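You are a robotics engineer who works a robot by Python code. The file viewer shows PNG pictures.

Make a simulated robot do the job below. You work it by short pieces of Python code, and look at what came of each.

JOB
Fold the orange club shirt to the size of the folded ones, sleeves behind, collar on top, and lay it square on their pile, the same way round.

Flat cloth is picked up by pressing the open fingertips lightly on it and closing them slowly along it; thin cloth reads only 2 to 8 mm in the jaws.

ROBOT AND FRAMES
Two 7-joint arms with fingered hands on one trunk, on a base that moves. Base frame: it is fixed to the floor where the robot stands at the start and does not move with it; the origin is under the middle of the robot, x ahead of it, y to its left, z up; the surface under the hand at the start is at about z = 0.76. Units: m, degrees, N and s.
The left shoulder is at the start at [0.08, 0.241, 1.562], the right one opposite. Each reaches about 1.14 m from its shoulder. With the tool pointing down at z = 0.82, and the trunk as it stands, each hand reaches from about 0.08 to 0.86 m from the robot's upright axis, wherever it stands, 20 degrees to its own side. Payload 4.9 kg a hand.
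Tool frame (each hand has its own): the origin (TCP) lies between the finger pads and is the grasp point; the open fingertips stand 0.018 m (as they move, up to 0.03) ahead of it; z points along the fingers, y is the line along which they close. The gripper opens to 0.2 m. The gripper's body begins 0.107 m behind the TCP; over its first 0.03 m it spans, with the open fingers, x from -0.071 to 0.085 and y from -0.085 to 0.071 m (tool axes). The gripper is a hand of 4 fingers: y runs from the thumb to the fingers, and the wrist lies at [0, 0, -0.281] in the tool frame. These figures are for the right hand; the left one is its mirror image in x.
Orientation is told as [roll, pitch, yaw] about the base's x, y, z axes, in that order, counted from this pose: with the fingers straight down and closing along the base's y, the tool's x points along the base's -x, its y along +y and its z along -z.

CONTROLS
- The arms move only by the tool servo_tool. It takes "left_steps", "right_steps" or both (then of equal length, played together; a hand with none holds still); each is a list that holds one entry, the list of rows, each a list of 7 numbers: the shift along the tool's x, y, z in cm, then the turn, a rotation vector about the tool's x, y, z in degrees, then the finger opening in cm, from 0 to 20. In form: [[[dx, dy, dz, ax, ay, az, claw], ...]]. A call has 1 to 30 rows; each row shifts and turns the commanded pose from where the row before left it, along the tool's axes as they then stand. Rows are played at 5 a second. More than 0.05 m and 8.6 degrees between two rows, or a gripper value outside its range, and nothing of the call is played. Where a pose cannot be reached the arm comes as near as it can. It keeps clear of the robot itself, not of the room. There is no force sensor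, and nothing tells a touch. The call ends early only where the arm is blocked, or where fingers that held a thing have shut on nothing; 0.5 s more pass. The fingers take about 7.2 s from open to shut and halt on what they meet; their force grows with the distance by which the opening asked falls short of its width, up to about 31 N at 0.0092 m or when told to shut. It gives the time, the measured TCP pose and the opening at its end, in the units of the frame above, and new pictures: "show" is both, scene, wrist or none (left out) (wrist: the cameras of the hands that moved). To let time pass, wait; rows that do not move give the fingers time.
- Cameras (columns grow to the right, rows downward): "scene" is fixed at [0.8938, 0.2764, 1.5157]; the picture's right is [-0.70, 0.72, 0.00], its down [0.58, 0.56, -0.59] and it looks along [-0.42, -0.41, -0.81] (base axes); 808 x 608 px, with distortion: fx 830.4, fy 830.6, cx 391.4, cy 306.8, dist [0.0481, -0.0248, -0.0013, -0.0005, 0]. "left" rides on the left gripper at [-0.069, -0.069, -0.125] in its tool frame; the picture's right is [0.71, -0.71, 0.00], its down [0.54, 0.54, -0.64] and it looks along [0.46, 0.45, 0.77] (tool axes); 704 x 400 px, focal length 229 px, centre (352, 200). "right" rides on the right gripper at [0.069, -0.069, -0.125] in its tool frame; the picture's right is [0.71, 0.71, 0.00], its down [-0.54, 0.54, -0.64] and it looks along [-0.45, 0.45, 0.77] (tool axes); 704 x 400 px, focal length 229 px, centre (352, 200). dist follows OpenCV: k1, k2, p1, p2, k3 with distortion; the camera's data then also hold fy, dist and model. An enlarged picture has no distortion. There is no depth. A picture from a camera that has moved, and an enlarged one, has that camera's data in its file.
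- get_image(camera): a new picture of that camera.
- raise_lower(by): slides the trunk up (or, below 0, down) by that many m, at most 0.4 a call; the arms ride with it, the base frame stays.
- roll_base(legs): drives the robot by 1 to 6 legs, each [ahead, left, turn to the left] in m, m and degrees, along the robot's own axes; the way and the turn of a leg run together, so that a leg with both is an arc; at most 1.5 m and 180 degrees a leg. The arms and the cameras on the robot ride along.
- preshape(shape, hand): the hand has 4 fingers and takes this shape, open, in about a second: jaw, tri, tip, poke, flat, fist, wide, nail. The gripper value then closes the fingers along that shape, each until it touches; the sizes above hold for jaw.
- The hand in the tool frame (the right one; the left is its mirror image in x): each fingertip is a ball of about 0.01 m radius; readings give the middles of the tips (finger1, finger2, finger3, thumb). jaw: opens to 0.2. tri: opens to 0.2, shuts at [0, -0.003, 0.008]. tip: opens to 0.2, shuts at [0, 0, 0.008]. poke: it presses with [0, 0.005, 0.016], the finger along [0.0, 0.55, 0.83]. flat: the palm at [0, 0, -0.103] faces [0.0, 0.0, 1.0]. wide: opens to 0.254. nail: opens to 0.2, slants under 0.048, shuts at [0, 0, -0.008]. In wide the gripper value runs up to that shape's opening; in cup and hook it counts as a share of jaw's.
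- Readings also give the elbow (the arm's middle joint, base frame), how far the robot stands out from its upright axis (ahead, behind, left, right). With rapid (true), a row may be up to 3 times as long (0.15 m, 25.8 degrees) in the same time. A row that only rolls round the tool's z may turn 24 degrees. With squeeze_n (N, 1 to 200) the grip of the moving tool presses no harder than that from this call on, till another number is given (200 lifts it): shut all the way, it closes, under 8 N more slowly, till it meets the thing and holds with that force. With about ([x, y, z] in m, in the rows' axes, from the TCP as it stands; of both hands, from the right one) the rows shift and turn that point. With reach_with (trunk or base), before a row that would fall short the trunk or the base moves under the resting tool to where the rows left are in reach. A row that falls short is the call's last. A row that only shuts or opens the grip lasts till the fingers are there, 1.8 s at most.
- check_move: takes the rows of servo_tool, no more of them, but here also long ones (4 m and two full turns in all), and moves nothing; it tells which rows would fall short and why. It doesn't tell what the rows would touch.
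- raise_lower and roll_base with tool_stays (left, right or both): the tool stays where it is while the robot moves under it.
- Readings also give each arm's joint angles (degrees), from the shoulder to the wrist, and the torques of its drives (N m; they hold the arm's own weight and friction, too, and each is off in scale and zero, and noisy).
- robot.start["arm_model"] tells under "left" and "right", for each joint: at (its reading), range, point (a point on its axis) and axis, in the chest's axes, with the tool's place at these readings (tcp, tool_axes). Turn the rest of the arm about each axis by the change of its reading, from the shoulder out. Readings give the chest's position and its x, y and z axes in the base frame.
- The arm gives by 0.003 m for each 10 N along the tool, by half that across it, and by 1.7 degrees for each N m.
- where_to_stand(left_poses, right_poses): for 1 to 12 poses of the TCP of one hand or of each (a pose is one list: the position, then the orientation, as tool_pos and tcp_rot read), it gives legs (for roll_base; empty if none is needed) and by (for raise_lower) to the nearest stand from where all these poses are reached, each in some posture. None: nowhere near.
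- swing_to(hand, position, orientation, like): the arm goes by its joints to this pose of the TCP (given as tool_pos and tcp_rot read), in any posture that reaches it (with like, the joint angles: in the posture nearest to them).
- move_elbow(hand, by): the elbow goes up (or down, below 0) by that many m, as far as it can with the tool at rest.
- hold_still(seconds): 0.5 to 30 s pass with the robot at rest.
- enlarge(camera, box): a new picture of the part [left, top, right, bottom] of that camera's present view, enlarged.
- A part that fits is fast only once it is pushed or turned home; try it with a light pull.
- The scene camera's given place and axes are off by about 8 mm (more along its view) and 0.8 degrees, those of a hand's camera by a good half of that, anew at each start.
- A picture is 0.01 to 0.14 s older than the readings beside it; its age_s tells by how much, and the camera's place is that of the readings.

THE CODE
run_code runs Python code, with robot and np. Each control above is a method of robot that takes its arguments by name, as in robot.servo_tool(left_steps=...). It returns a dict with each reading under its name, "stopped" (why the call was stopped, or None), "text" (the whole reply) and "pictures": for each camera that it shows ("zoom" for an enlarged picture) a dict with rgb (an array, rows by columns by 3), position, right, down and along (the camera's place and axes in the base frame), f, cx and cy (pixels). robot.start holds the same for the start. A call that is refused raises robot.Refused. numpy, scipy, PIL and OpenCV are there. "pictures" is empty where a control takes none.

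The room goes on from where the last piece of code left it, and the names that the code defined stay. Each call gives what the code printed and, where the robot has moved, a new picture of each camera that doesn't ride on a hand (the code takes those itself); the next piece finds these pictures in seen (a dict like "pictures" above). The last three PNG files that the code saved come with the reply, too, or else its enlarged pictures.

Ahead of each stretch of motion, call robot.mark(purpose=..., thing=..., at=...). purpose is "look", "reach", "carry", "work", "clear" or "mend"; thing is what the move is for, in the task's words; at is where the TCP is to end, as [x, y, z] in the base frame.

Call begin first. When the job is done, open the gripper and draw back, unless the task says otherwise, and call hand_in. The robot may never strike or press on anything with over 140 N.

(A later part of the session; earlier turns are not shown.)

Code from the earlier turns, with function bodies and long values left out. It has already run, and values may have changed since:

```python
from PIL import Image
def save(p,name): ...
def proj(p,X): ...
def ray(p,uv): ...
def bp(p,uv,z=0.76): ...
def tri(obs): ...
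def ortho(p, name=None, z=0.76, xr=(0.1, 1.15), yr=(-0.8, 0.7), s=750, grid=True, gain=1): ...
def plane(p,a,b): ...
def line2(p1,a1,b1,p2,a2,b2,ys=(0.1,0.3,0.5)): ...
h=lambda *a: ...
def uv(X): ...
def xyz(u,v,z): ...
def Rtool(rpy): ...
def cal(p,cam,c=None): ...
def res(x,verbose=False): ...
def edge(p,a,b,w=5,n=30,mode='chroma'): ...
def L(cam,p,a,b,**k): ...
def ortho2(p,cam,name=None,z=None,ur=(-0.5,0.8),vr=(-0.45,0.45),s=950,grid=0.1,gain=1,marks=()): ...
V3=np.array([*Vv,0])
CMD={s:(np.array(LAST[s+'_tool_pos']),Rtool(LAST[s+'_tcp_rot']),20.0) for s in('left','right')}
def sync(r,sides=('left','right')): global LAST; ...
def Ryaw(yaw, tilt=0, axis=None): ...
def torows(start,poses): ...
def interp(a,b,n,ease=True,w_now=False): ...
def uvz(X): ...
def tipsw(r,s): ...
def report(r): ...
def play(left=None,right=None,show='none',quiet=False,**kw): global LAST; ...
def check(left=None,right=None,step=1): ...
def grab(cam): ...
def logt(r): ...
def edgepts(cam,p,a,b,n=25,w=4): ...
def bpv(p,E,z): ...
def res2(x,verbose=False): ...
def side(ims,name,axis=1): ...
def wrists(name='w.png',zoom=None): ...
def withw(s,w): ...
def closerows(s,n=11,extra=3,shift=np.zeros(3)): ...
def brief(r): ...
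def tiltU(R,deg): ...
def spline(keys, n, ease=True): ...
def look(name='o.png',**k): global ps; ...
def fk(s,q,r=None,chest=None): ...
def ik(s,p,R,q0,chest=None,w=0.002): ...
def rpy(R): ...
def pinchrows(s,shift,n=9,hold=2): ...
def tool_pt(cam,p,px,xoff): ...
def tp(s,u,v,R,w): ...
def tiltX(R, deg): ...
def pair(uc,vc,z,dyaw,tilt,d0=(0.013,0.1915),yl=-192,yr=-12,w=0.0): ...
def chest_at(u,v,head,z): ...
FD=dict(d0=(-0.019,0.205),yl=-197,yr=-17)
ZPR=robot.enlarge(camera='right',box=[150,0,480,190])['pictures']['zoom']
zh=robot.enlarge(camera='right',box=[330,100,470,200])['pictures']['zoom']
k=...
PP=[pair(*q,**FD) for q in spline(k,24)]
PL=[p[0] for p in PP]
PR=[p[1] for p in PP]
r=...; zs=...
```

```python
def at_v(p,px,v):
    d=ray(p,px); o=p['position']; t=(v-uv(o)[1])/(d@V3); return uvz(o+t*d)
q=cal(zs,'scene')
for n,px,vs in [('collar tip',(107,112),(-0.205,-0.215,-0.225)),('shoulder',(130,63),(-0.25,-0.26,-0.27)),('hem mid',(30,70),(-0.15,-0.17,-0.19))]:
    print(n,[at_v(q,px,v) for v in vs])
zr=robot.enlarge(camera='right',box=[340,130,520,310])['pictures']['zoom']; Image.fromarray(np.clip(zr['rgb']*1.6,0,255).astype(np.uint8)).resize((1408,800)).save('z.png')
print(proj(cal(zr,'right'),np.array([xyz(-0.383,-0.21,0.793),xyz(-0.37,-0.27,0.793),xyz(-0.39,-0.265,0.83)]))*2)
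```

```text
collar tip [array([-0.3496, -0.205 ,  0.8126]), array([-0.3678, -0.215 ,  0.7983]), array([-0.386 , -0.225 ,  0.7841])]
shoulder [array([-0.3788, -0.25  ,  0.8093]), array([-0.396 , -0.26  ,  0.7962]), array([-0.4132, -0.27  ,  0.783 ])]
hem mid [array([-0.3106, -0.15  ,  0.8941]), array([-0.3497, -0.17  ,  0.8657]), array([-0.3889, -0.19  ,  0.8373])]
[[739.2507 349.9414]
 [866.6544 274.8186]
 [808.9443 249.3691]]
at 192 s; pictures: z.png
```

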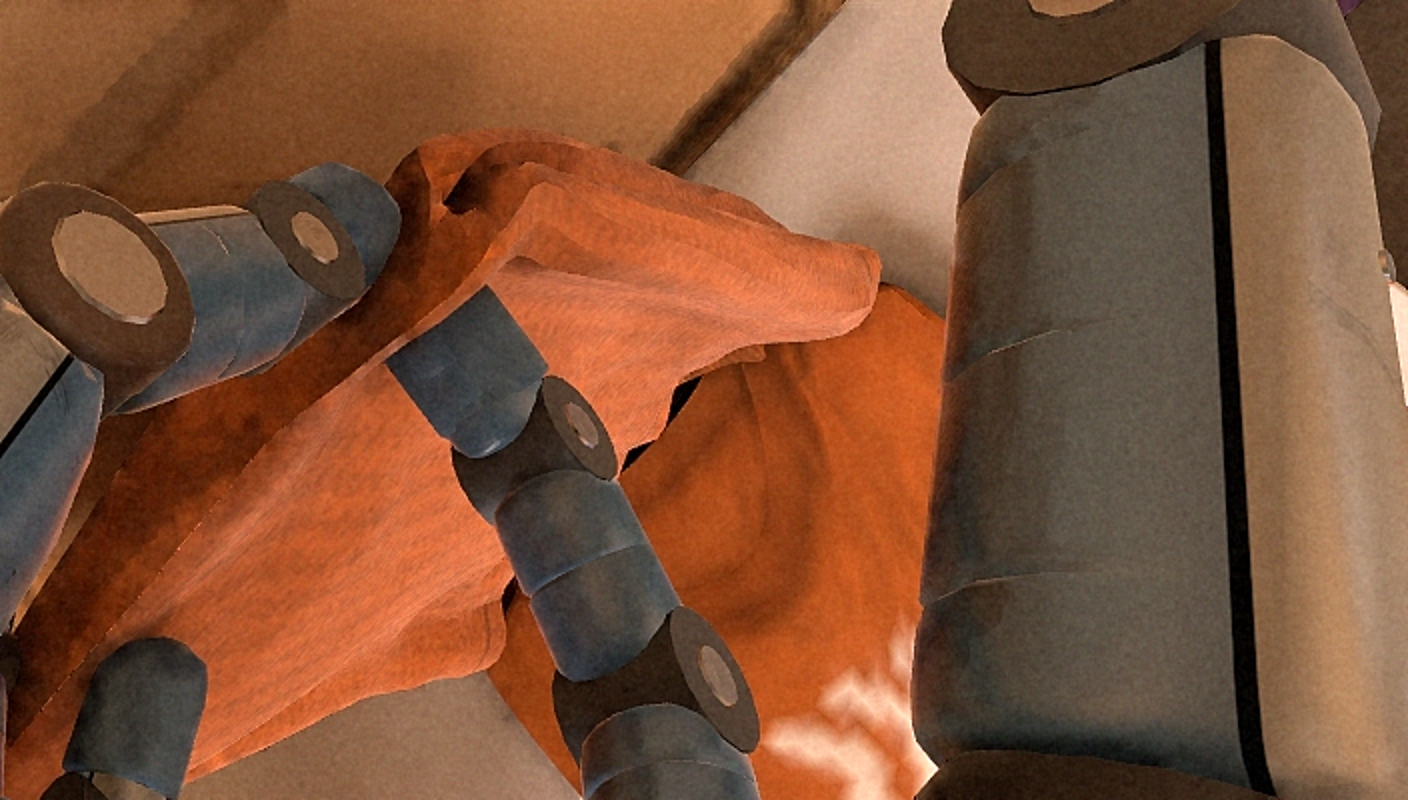

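```python
k=[(0,-0.398,-0.137,1.138,5.3,48),(0.1,-0.386,-0.137,1.117,5.3,48),(0.22,-0.345,-0.137,1.092,5.3,49),(0.4,-0.28,-0.137,1.052,5.3,50),(0.58,-0.21,-0.137,1.0,5.3,52),(0.74,-0.155,-0.137,0.95,5.3,55),(0.88,-0.112,-0.137,0.90,5.3,58),(1,-0.082,-0.137,0.862,5.3,60)]
PP=[pair(*q,**FD) for q in spline(k,30,ease=False)]; PL=[p[0] for p in PP]; PR=[p[1] for p in PP]
r=check(PL,PR)
if 'every row' in r['text']:
    robot.mark(purpose='carry',thing='folded orange shirt onto the pile',at=list(xyz(-0.062,-0.24,0.845)))
    r=play(PL[:16],PR[:16])
    if r['stopped']: sync(r)
    wrists()
    zs=robot.enlarge(camera='scene',box=[0,0,300,290])['pictures']['zoom']; save(zs,'z.png')
```

```text
every row is in reach
left fingertips at the last pose, as now bent (base frame): [[0.583, -0.409, 0.858], [0.698, -0.415, 0.86], [0.815, -0.413, 0.859], [0.699, -0.399, 0.844]]
right fingertips at the last pose, as now bent (base frame): [[0.373, -0.445, 0.86], [0.497, -0.437, 0.844], [0.612, -0.451, 0.859], [0.496, -0.451, 0.861]]
t 195.9 stopped None chest z 1.6122
  left uvz [-0.2282 -0.0354  1.0136] err mm [-0.3222 -1.3233 -0.481 ] rot err 0.2 open 0.0125 elbow [ 0.3775 -0.1261  1.258 ]
     q [29.4, 35.9, -71.1, 71.8, 65.3, -42.3, -42.4] tau [1.27, 25.25, 9.77, 11.37, 0.46, 1.31, 0.04]
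     tips [[-0.1156, 0.0004, 0.007], [-0.0011, 0.0031, 0.0088], [0.1164, -0.0001, 0.0066], [-0.0003, -0.0191, 0.0036]]
  right uvz [-0.2284 -0.2407  1.0146] err mm [-0.4901 -0.7487  0.519 ] rot err 0.2 open 0.0127 elbow [-0.2323 -0.4266  1.462 ]
     q [15.1, 73.8, -131.1, 92.2, 46.4, -99.1, -20.8] tau [1.97, 29.33, 9.99, 1.53, -0.62, -1.47, 0.16]
     tips [[0.1231, 0.0002, 0.0039], [0.0003, 0.019, 0.0033], [-0.1165, 0.0003, 0.0062], [-0.0004, -0.0026, 0.0074]]
at 196 s; pictures: scene, w.png, z.png
```

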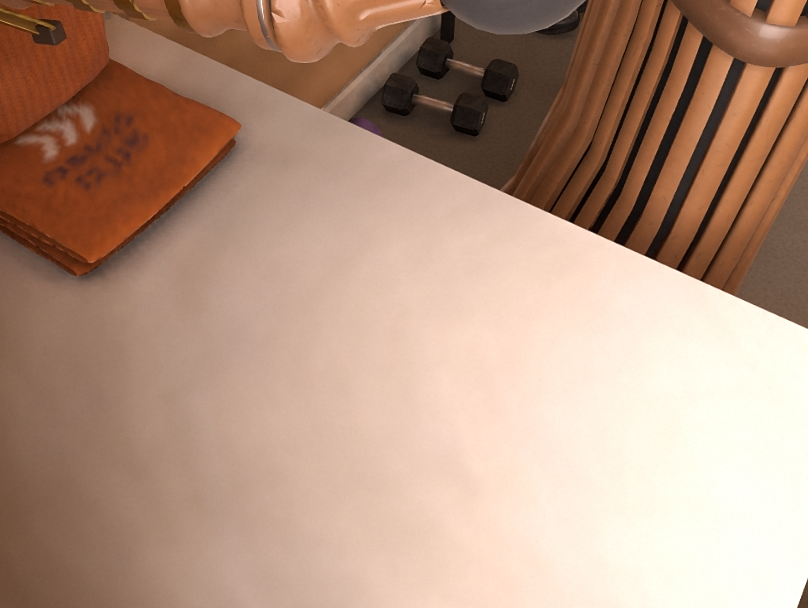

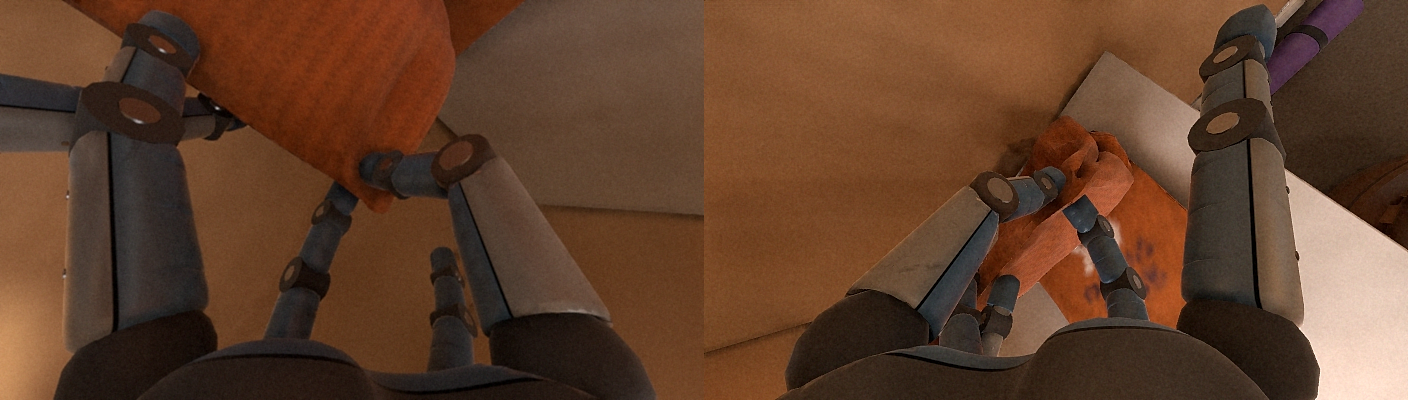

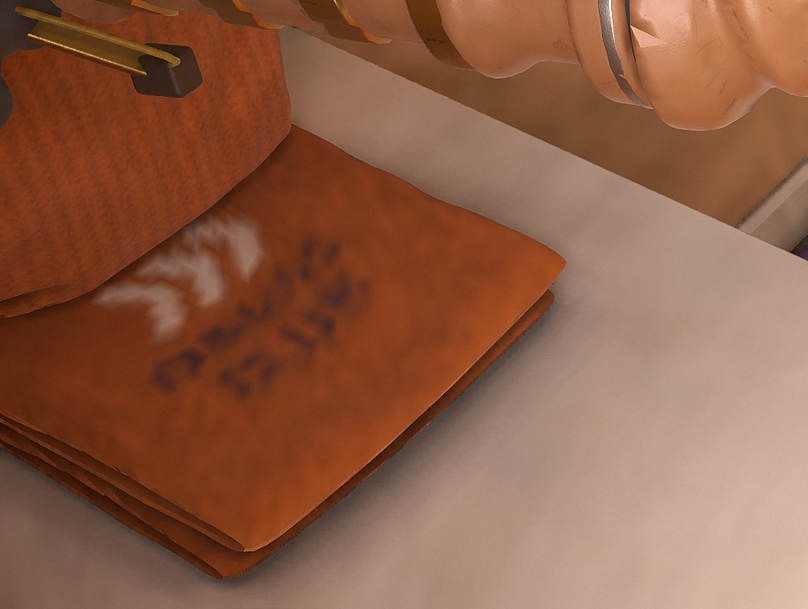

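```python
zr=robot.enlarge(camera='right',box=[290,90,470,210])['pictures']['zoom']; Image.fromarray(np.clip(zr['rgb']*2.0,0,255).astype(np.uint8)).resize((1232,700)).save('z.png')
zs=robot.enlarge(camera='scene',box=[0,40,135,160])['pictures']['zoom']; zl=robot.enlarge(camera='left',box=[330,0,560,170])['pictures']['zoom']
side([np.clip(zs['rgb']*1.5,0,255).astype(np.uint8),np.clip(zl['rgb']*1.8,0,255).astype(np.uint8)],'z2.png')
```

```text
at 196 s; pictures: z.png, z2.png
```

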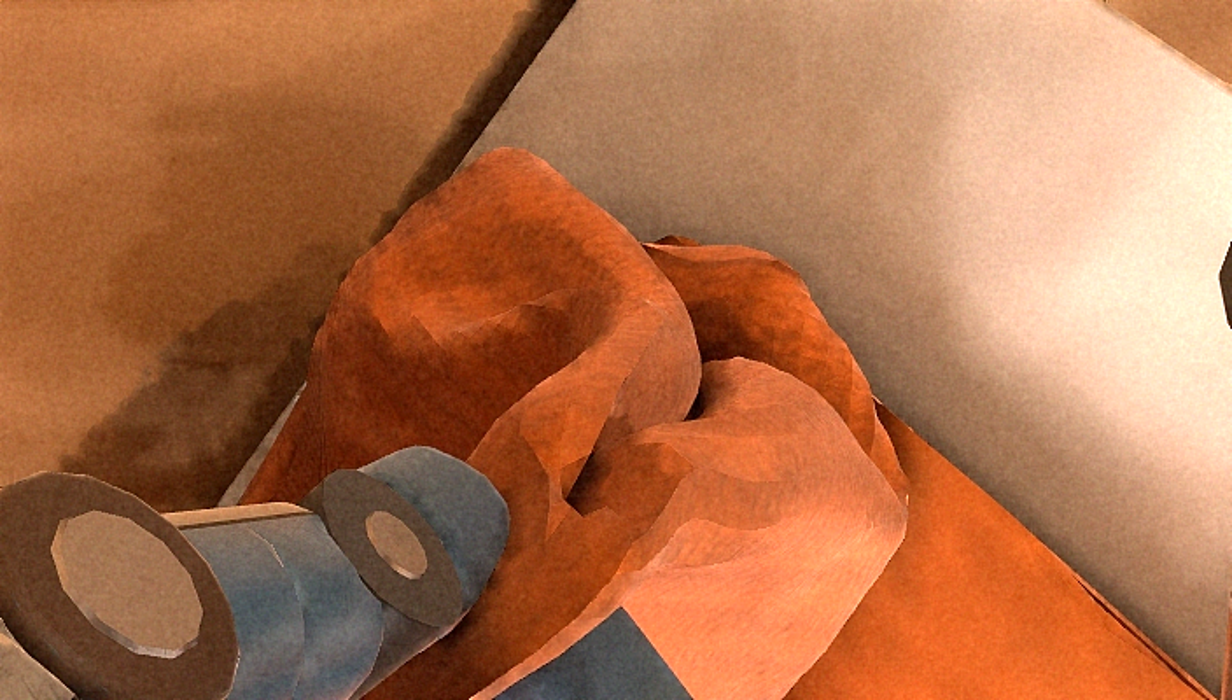

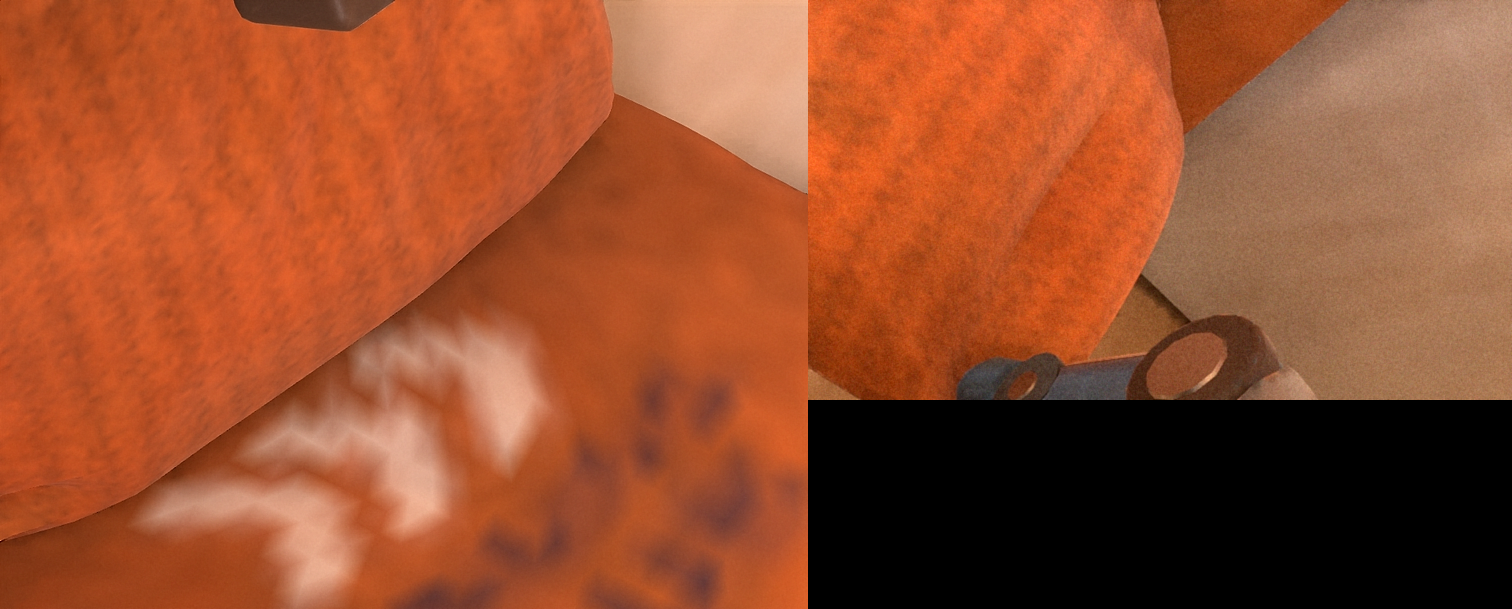

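```python
q=cal(zr,'right'); print('cam',uvz(q['position']))
for n,px in [('bulge',(510,148)),('left sil',(340,280)),('left sil2',(245,498)),('edge mid',(690,330)),('corner',(650,243)),('lower',(770,255)),('lower2',(865,390)),('hem',(735,358)),('hem2',(905,520))]:
    print(n,[uvz(bp(q,np.array(px)/1.75,z))[:2].round(3) for z in (0.80,0.83,0.86,0.90,0.94)])
Image.fromarray(np.clip(robot.enlarge(camera='right',box=[200,80,480,330])['pictures']['zoom']['rgb']*2.0,0,255).astype(np.uint8)).resize((1408,800)).save('z.png')
```

```text
cam [-0.162  -0.2978  1.1474]
bulge [array([-0.422, -0.259]), array([-0.399, -0.263]), array([-0.377, -0.266]), array([-0.347, -0.27 ]), array([-0.317, -0.275])]
left sil [array([-0.446, -0.191]), array([-0.422, -0.2  ]), array([-0.397, -0.21 ]), array([-0.364, -0.222]), array([-0.332, -0.234])]
left sil2 [array([-0.425, -0.113]), array([-0.402, -0.129]), array([-0.38 , -0.145]), array([-0.349, -0.166]), array([-0.319, -0.187])]
edge mid [array([-0.335, -0.257]), array([-0.32, -0.26]), array([-0.305, -0.264]), array([-0.285, -0.269]), array([-0.265, -0.273])]
corner [array([-0.362, -0.267]), array([-0.345, -0.269]), array([-0.328, -0.272]), array([-0.305, -0.276]), array([-0.282, -0.279])]
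lower [array([-0.331, -0.285]), array([-0.316, -0.287]), array([-0.302, -0.288]), array([-0.282, -0.289]), array([-0.263, -0.29 ])]
lower2 [array([-0.285, -0.276]), array([-0.274, -0.278]), array([-0.263, -0.28 ]), array([-0.249, -0.282]), array([-0.235, -0.285])]
hem [array([-0.319, -0.26 ]), array([-0.305, -0.263]), array([-0.292, -0.266]), array([-0.274, -0.271]), array([-0.255, -0.275])]
hem2 [array([-0.253, -0.259]), array([-0.245, -0.263]), array([-0.237, -0.266]), array([-0.227, -0.27 ]), array([-0.216, -0.275])]
at 196 s; pictures: z.png
```

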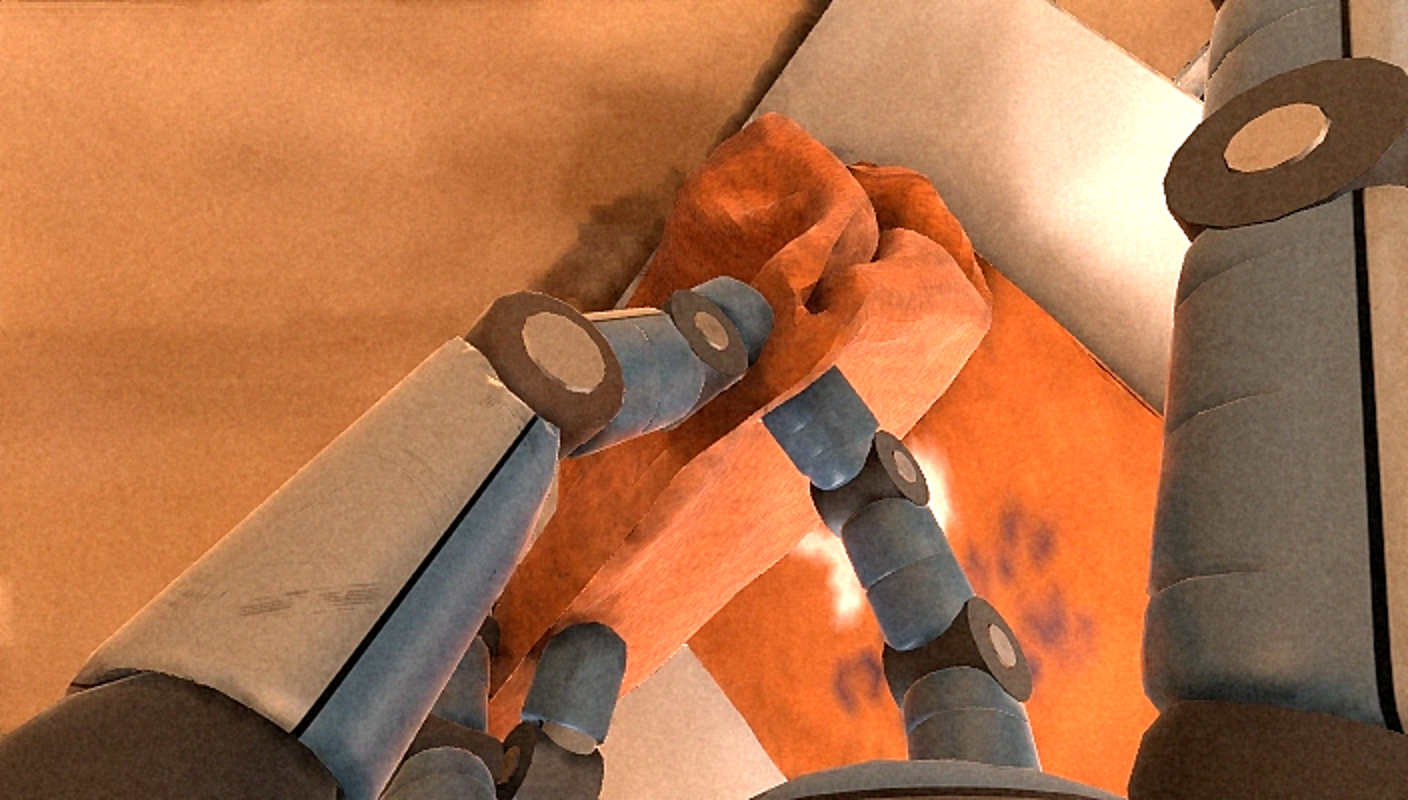

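```python
g=pair(-0.115,-0.137,0.935,5.3,55,**FD)
PL=interp(CMD['left'],g[0],8); PR=interp(CMD['right'],g[1],8)
r=play(PL,PR,quiet=True); brief(r)
if r['stopped']: sync(r)
wrists()
zr=robot.enlarge(camera='right',box=[220,60,480,260])['pictures']['zoom']; Image.fromarray(np.clip(zr['rgb']*2.0,0,255).astype(np.uint8)).resize((1232,700)).save('z.png')
zs=robot.enlarge(camera='scene',box=[0,0,300,290])['pictures']['zoom']; save(zs,'z2.png')
```

```text
t 198.8 None | l z 0.9349 open 0.0122 tau4 11.74 | r z 0.9350 open 0.0127 tau4 2.33
at 199 s; pictures: scene, w.png, z.png, z2.png
```

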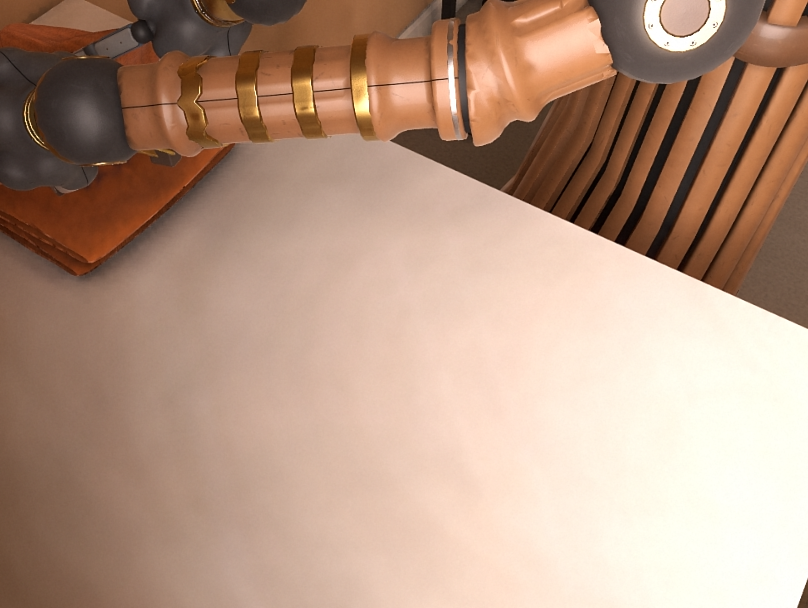

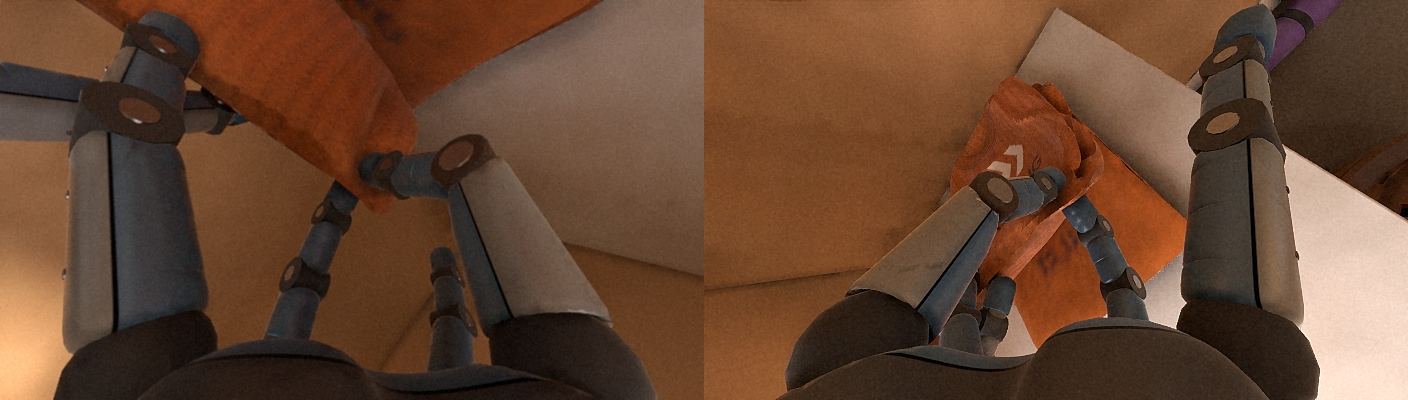

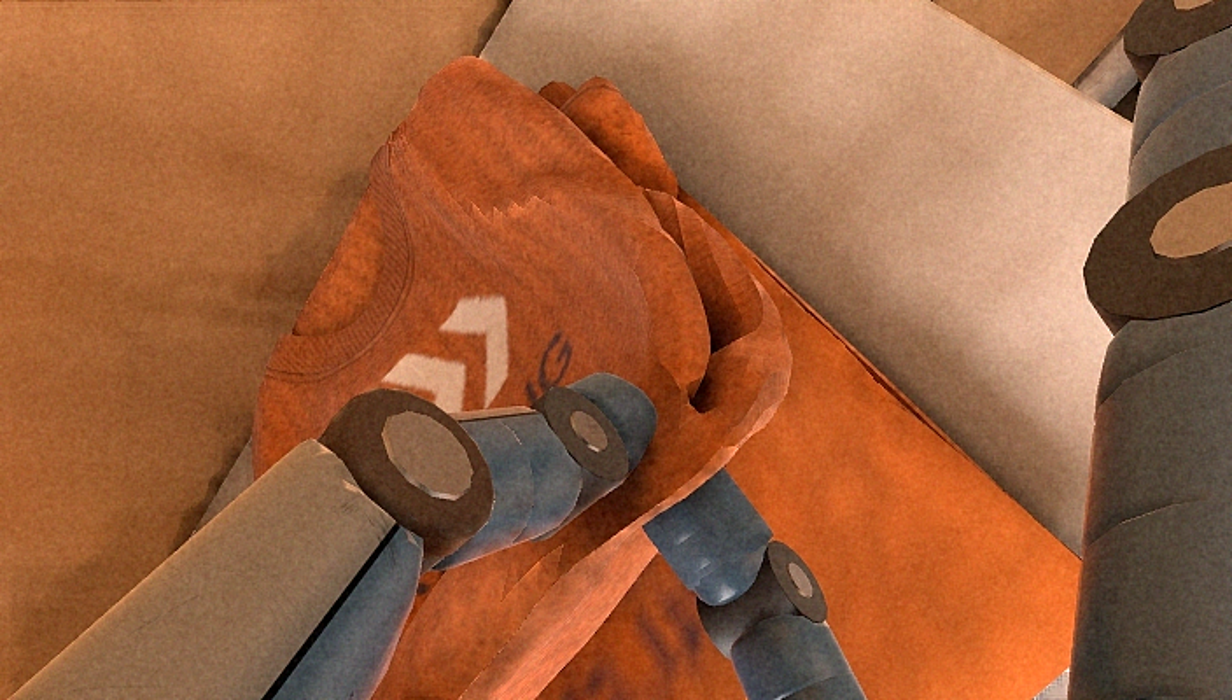

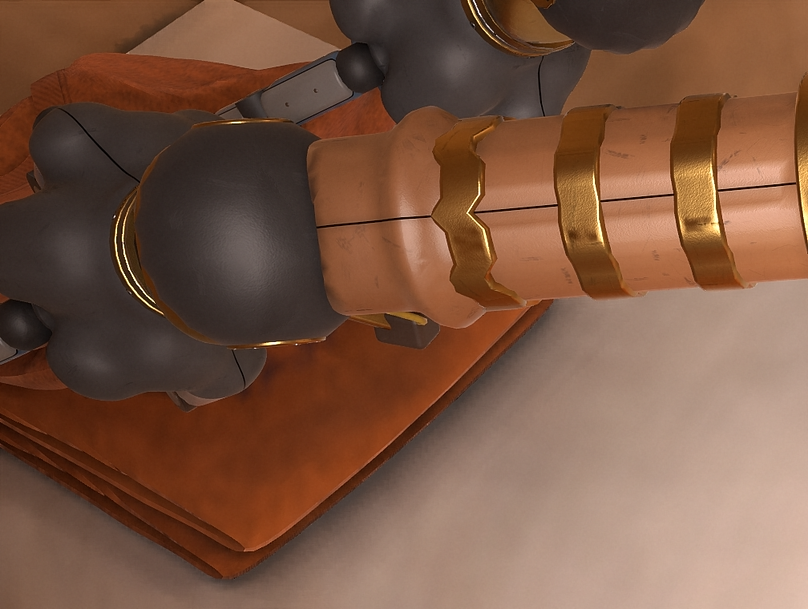

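```python
for n,a_,b_ in [('shoulder',(82,57),(465,57)),('collarN',(62,72),(398,135))]:
    X,e=tri([(cal(zs,'scene'),a_),(cal(zr,'right'),np.array(b_)/1.75)]); print(n,uvz(X),np.round(e,4))
zs=robot.enlarge(camera='scene',box=[0,0,130,100])['pictures']['zoom']; Image.fromarray(np.clip(zs['rgb']*1.6,0,255).astype(np.uint8)).save('z2.png')
zr2=robot.enlarge(camera='right',box=[270,65,390,150])['pictures']['zoom']; Image.fromarray(np.clip(zr2['rgb']*2.0,0,255).astype(np.uint8)).resize((1232,700)).save('z.png')
```

```text
shoulder [-0.4311 -0.2495  0.792 ] [0.0012 0.0012]
collarN [-0.3878 -0.208   0.8275] [0.0023 0.0023]
at 199 s; pictures: z2.png, z.png
```

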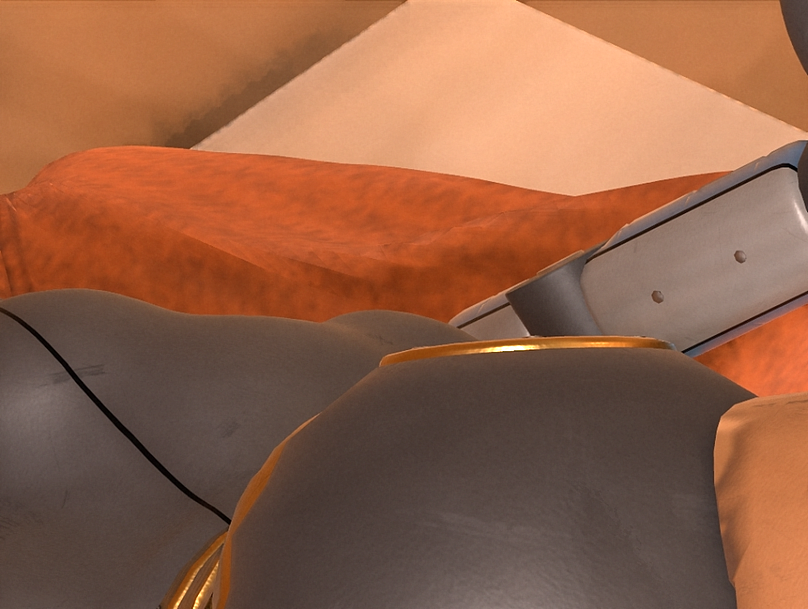

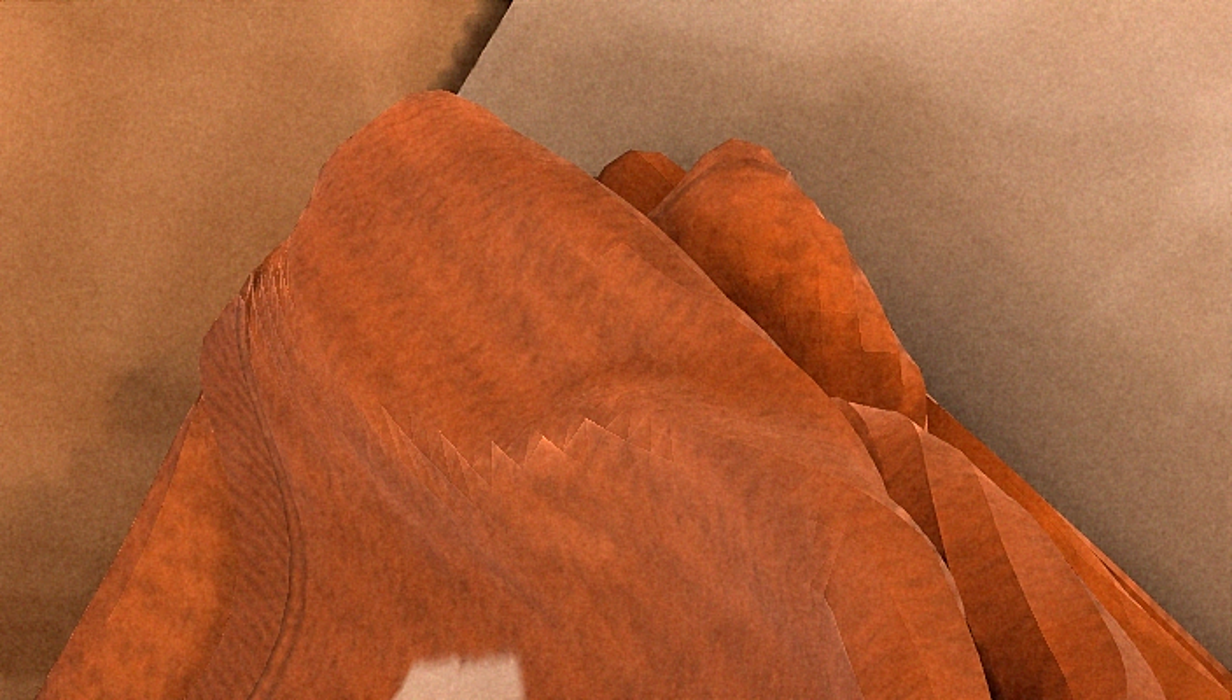

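```python
k=[(0,-0.115,-0.137,0.935,5.3,55),(0.5,-0.078,-0.137,0.89,5.3,58),(1,-0.060,-0.137,0.852,5.3,60)]
PP=[pair(*q,**FD) for q in spline(k,9)]; PL=[p[0] for p in PP]; PR=[p[1] for p in PP]
r=check(PL,PR)
if 'every row' in r['text']:
    r=play(PL,PR)
    if r['stopped']: sync(r)
wrists()
zr=robot.enlarge(camera='right',box=[200,0,480,200])['pictures']['zoom']; Image.fromarray(np.clip(zr['rgb']*2.0,0,255).astype(np.uint8)).resize((1232,700)).save('z.png')
zs=robot.enlarge(camera='scene',box=[0,0,300,290])['pictures']['zoom']; save(zs,'z2.png')
```

```text
every row is in reach
left fingertips at the last pose, as now bent (base frame): [[0.579, -0.388, 0.848], [0.694, -0.393, 0.85], [0.811, -0.391, 0.849], [0.695, -0.378, 0.833]]
right fingertips at the last pose, as now bent (base frame): [[0.37, -0.424, 0.85], [0.493, -0.415, 0.834], [0.608, -0.429, 0.849], [0.492, -0.43, 0.851]]
t 201.9 stopped None chest z 1.6131
  left uvz [-0.0606 -0.0352  0.852 ] err mm [-0.6333 -1.1067  0.    ] rot err 0.1 open 0.0122 elbow [ 0.4553 -0.2254  1.194 ]
     q [50.3, 18.9, -71.3, 59.2, 89.6, -44.8, -94.0] tau [0.33, 15.34, 5.23, 10.99, 1.32, -0.21, 0.01]
     tips [[-0.1156, -0.001, 0.0055], [-0.0011, 0.0031, 0.0088], [0.1164, -0.0001, 0.0066], [-0.0003, -0.0191, 0.0036]]
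  right uvz [-0.0606 -0.2407  0.8521] err mm [-0.549  -0.7898  0.1   ] rot err 0.2 open 0.0127 elbow [-0.0173 -0.3849  1.308 ]
     q [-13.9, 50.1, -125.5, 55.8, 44.3, -99.9, -16.4] tau [2.01, 25.94, 6.54, 1.72, -0.63, -1.42, 0.18]
     tips [[0.1231, 0.0002, 0.0039], [0.0002, 0.0177, 0.0031], [-0.1165, 0.0003, 0.0062], [-0.0004, -0.0026, 0.0074]]
at 202 s; pictures: scene, w.png, z.png, z2.png
```

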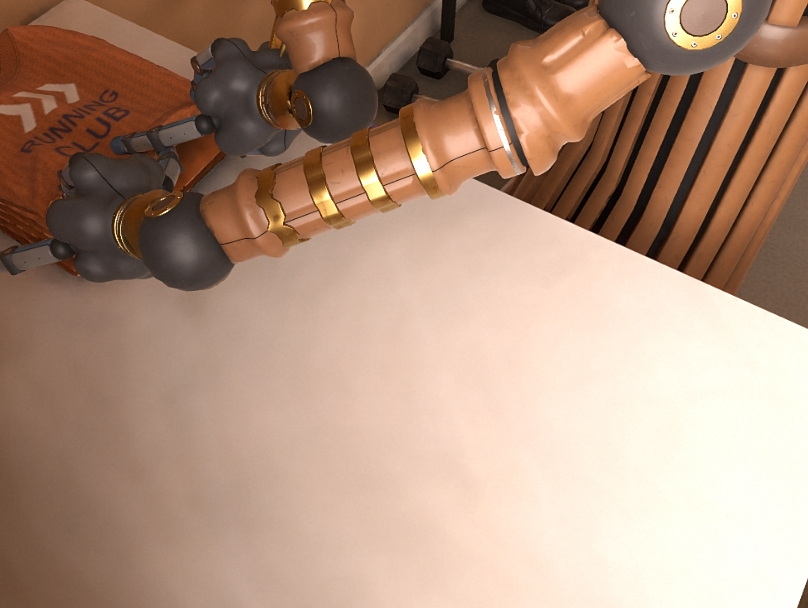

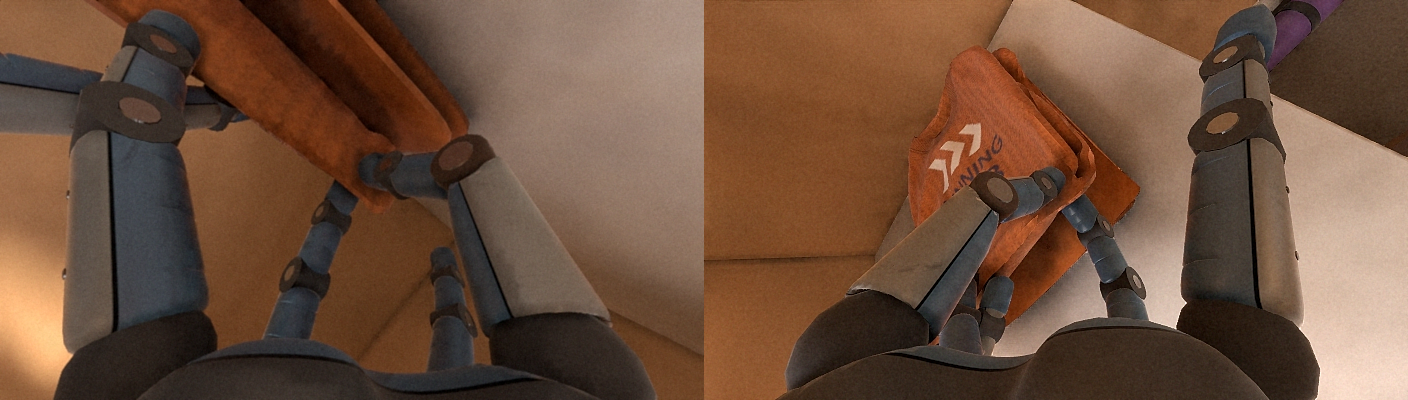

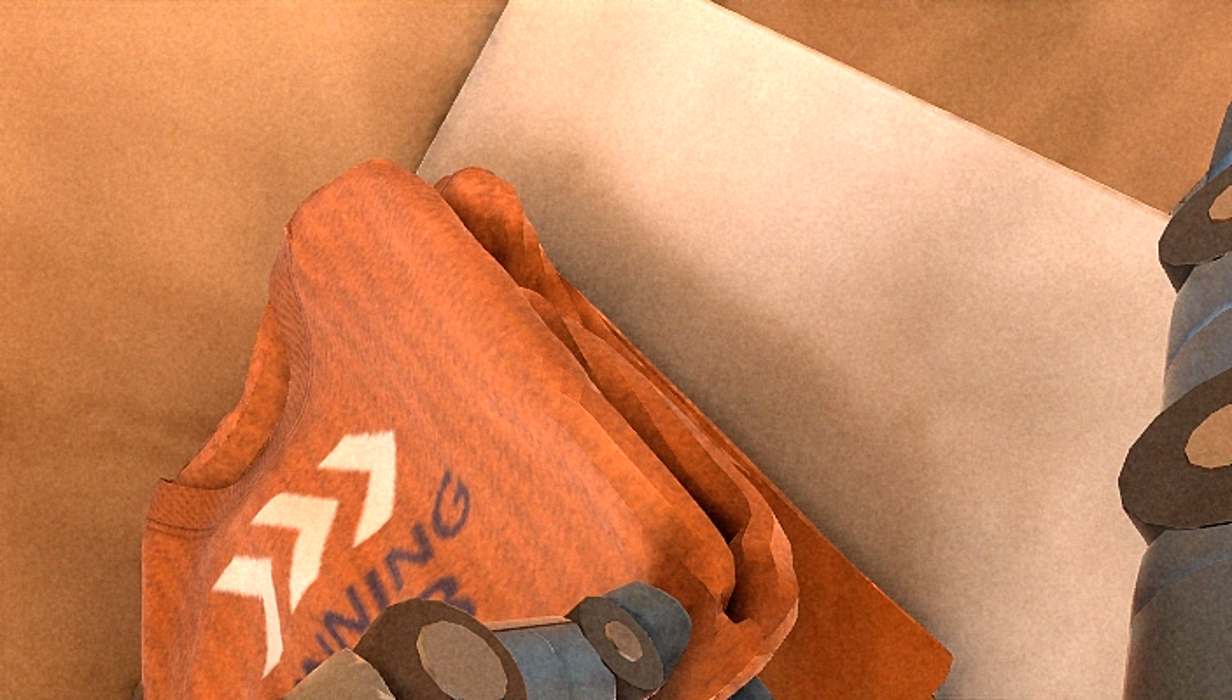

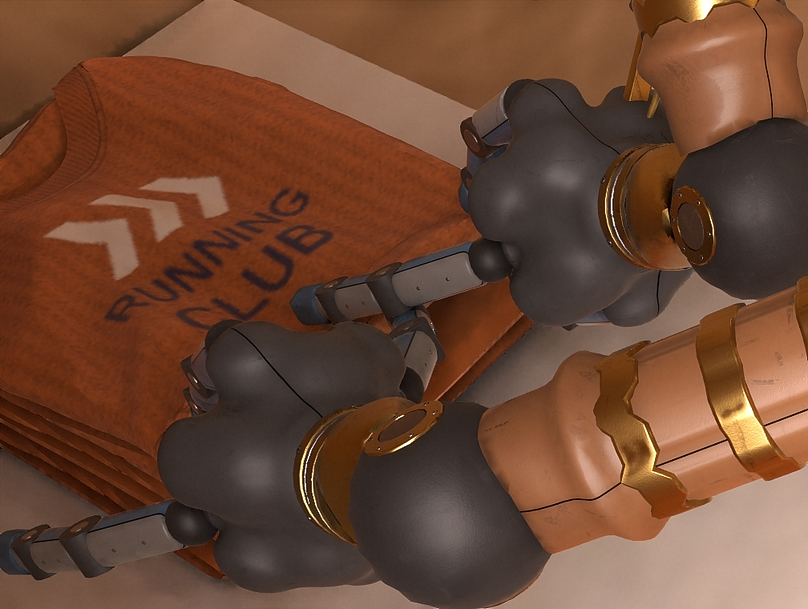

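```python
for n,a_,b_ in [('chev near tip',(139,187),(318,467)),('chev near corner',(218,177),(396,430)),('chev far tip',(44,236),(212,590)),('far chev low',(114,283),(266,676)),('collarN',(80,63),(288,230)),('G',(300,192),(463,478))]:
    X,e=tri([(cal(zs,'scene'),a_),(cal(zr,'right'),np.array(b_)/1.75)]); print(n,uvz(X),np.round(e,4))
zs1=robot.enlarge(camera='scene',box=[0,10,130,110])['pictures']['zoom']; Image.fromarray(np.clip(zs1['rgb']*1.7,0,255).astype(np.uint8)).save('z2.png')
zr2=robot.enlarge(camera='right',box=[190,35,350,170])['pictures']['zoom']; Image.fromarray(np.clip(zr2['rgb']*1.8,0,255).astype(np.uint8)).resize((1408,800)).save('z.png')
a=ortho2(zs,'scene',ur=(-0.45,0.02),vr=(-0.33,0.06),s=1500,grid=0.05,z=0.83,gain=1.5); b=ortho2(zr,'right',ur=(-0.45,0.02),vr=(-0.33,0.06),s=1500,grid=0.05,z=0.83,gain=1.7)
side([a,b],'o.png')
```

```text
chev near tip [-0.27   -0.1607  0.8229] [0.0016 0.0016]
chev near corner [-0.2442 -0.1973  0.8173] [0.0023 0.0023]
chev far tip [-0.2681 -0.0926  0.8364] [0.0015 0.0015]
far chev low [-0.2176 -0.0933  0.826 ] [0.002 0.002]
collarN [-0.3718 -0.2137  0.8347] [0. 0.]
G [-0.1895 -0.2117  0.8208] [0.0023 0.0023]
at 202 s; pictures: z2.png, z.png, o.png
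```

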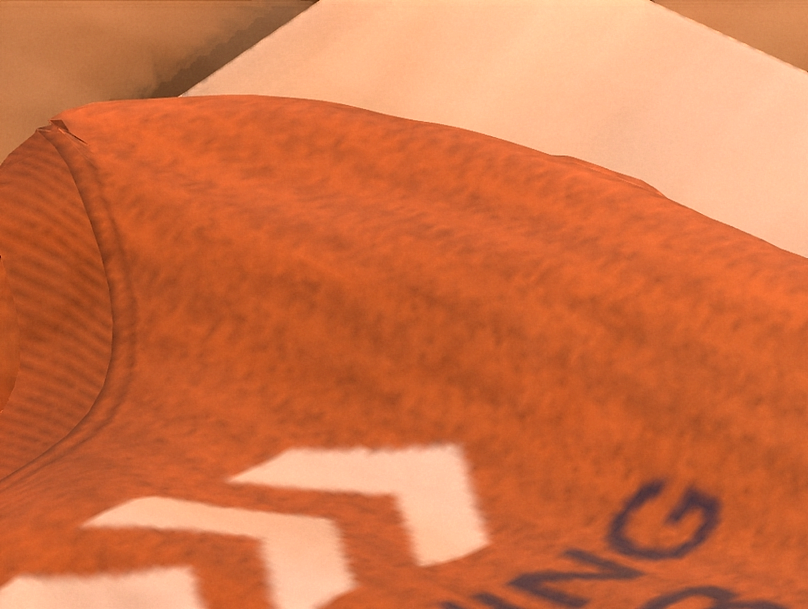

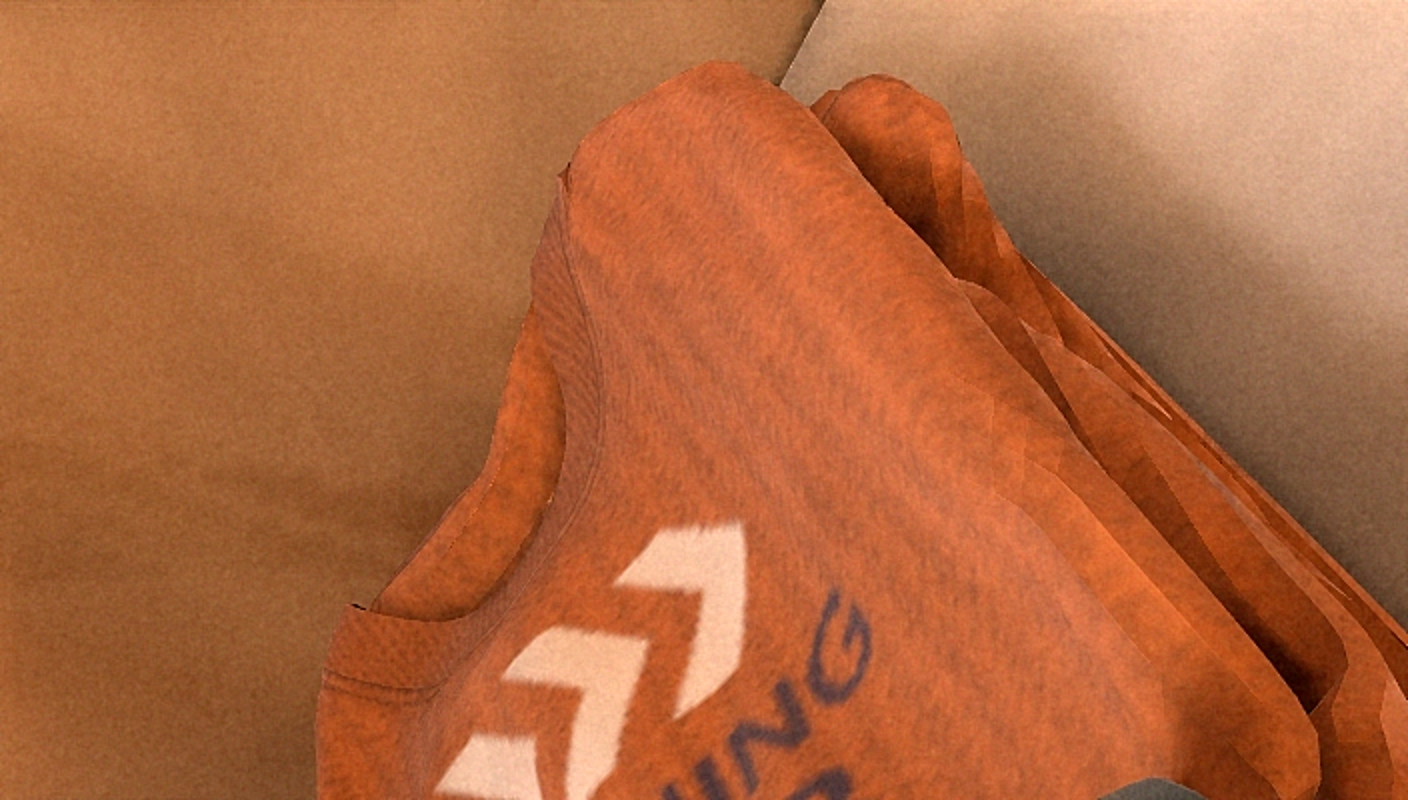

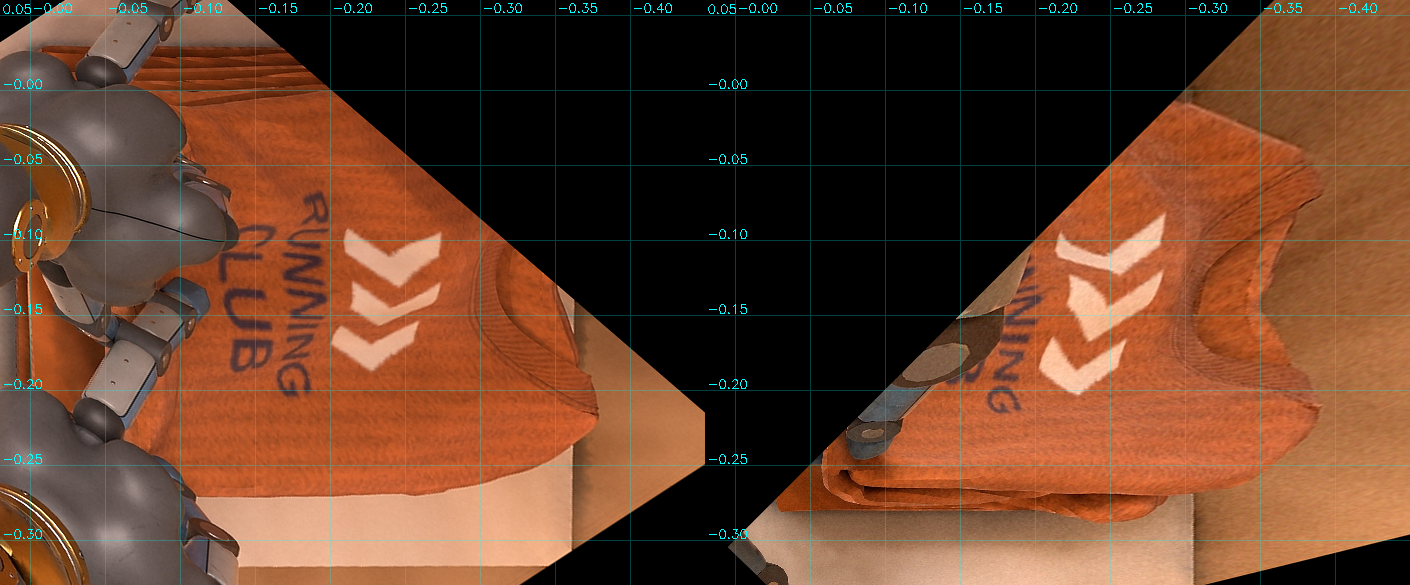

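```python
robot.mark(purpose='mend',thing='collar end bent under',at=list(xyz(-0.038,-0.24,0.85)))
g=pair(-0.037,-0.137,0.850,5.3,60,**FD)
r=play(interp(CMD['left'],g[0],4),interp(CMD['right'],g[1],4),quiet=True); brief(r)
if r['stopped']: sync(r)
def collarviews():
    global zs,zr
    zr=robot.enlarge(camera='right',box=[170,20,410,156])['pictures']['zoom']; Image.fromarray(np.clip(zr['rgb']*1.8,0,255).astype(np.uint8)).resize((1408,800)).save('z.png')
    zs=robot.enlarge(camera='scene',box=[0,0,200,150])['pictures']['zoom']; Image.fromarray(np.clip(zs['rgb']*1.6,0,255).astype(np.uint8)).save('z2.png')
collarviews()
```

```text
t 203.4 None | l z 0.8500 open 0.0122 tau4 11.15 | r z 0.8499 open 0.0127 tau4 1.63
at 203 s; pictures: scene, z.png, z2.png
```

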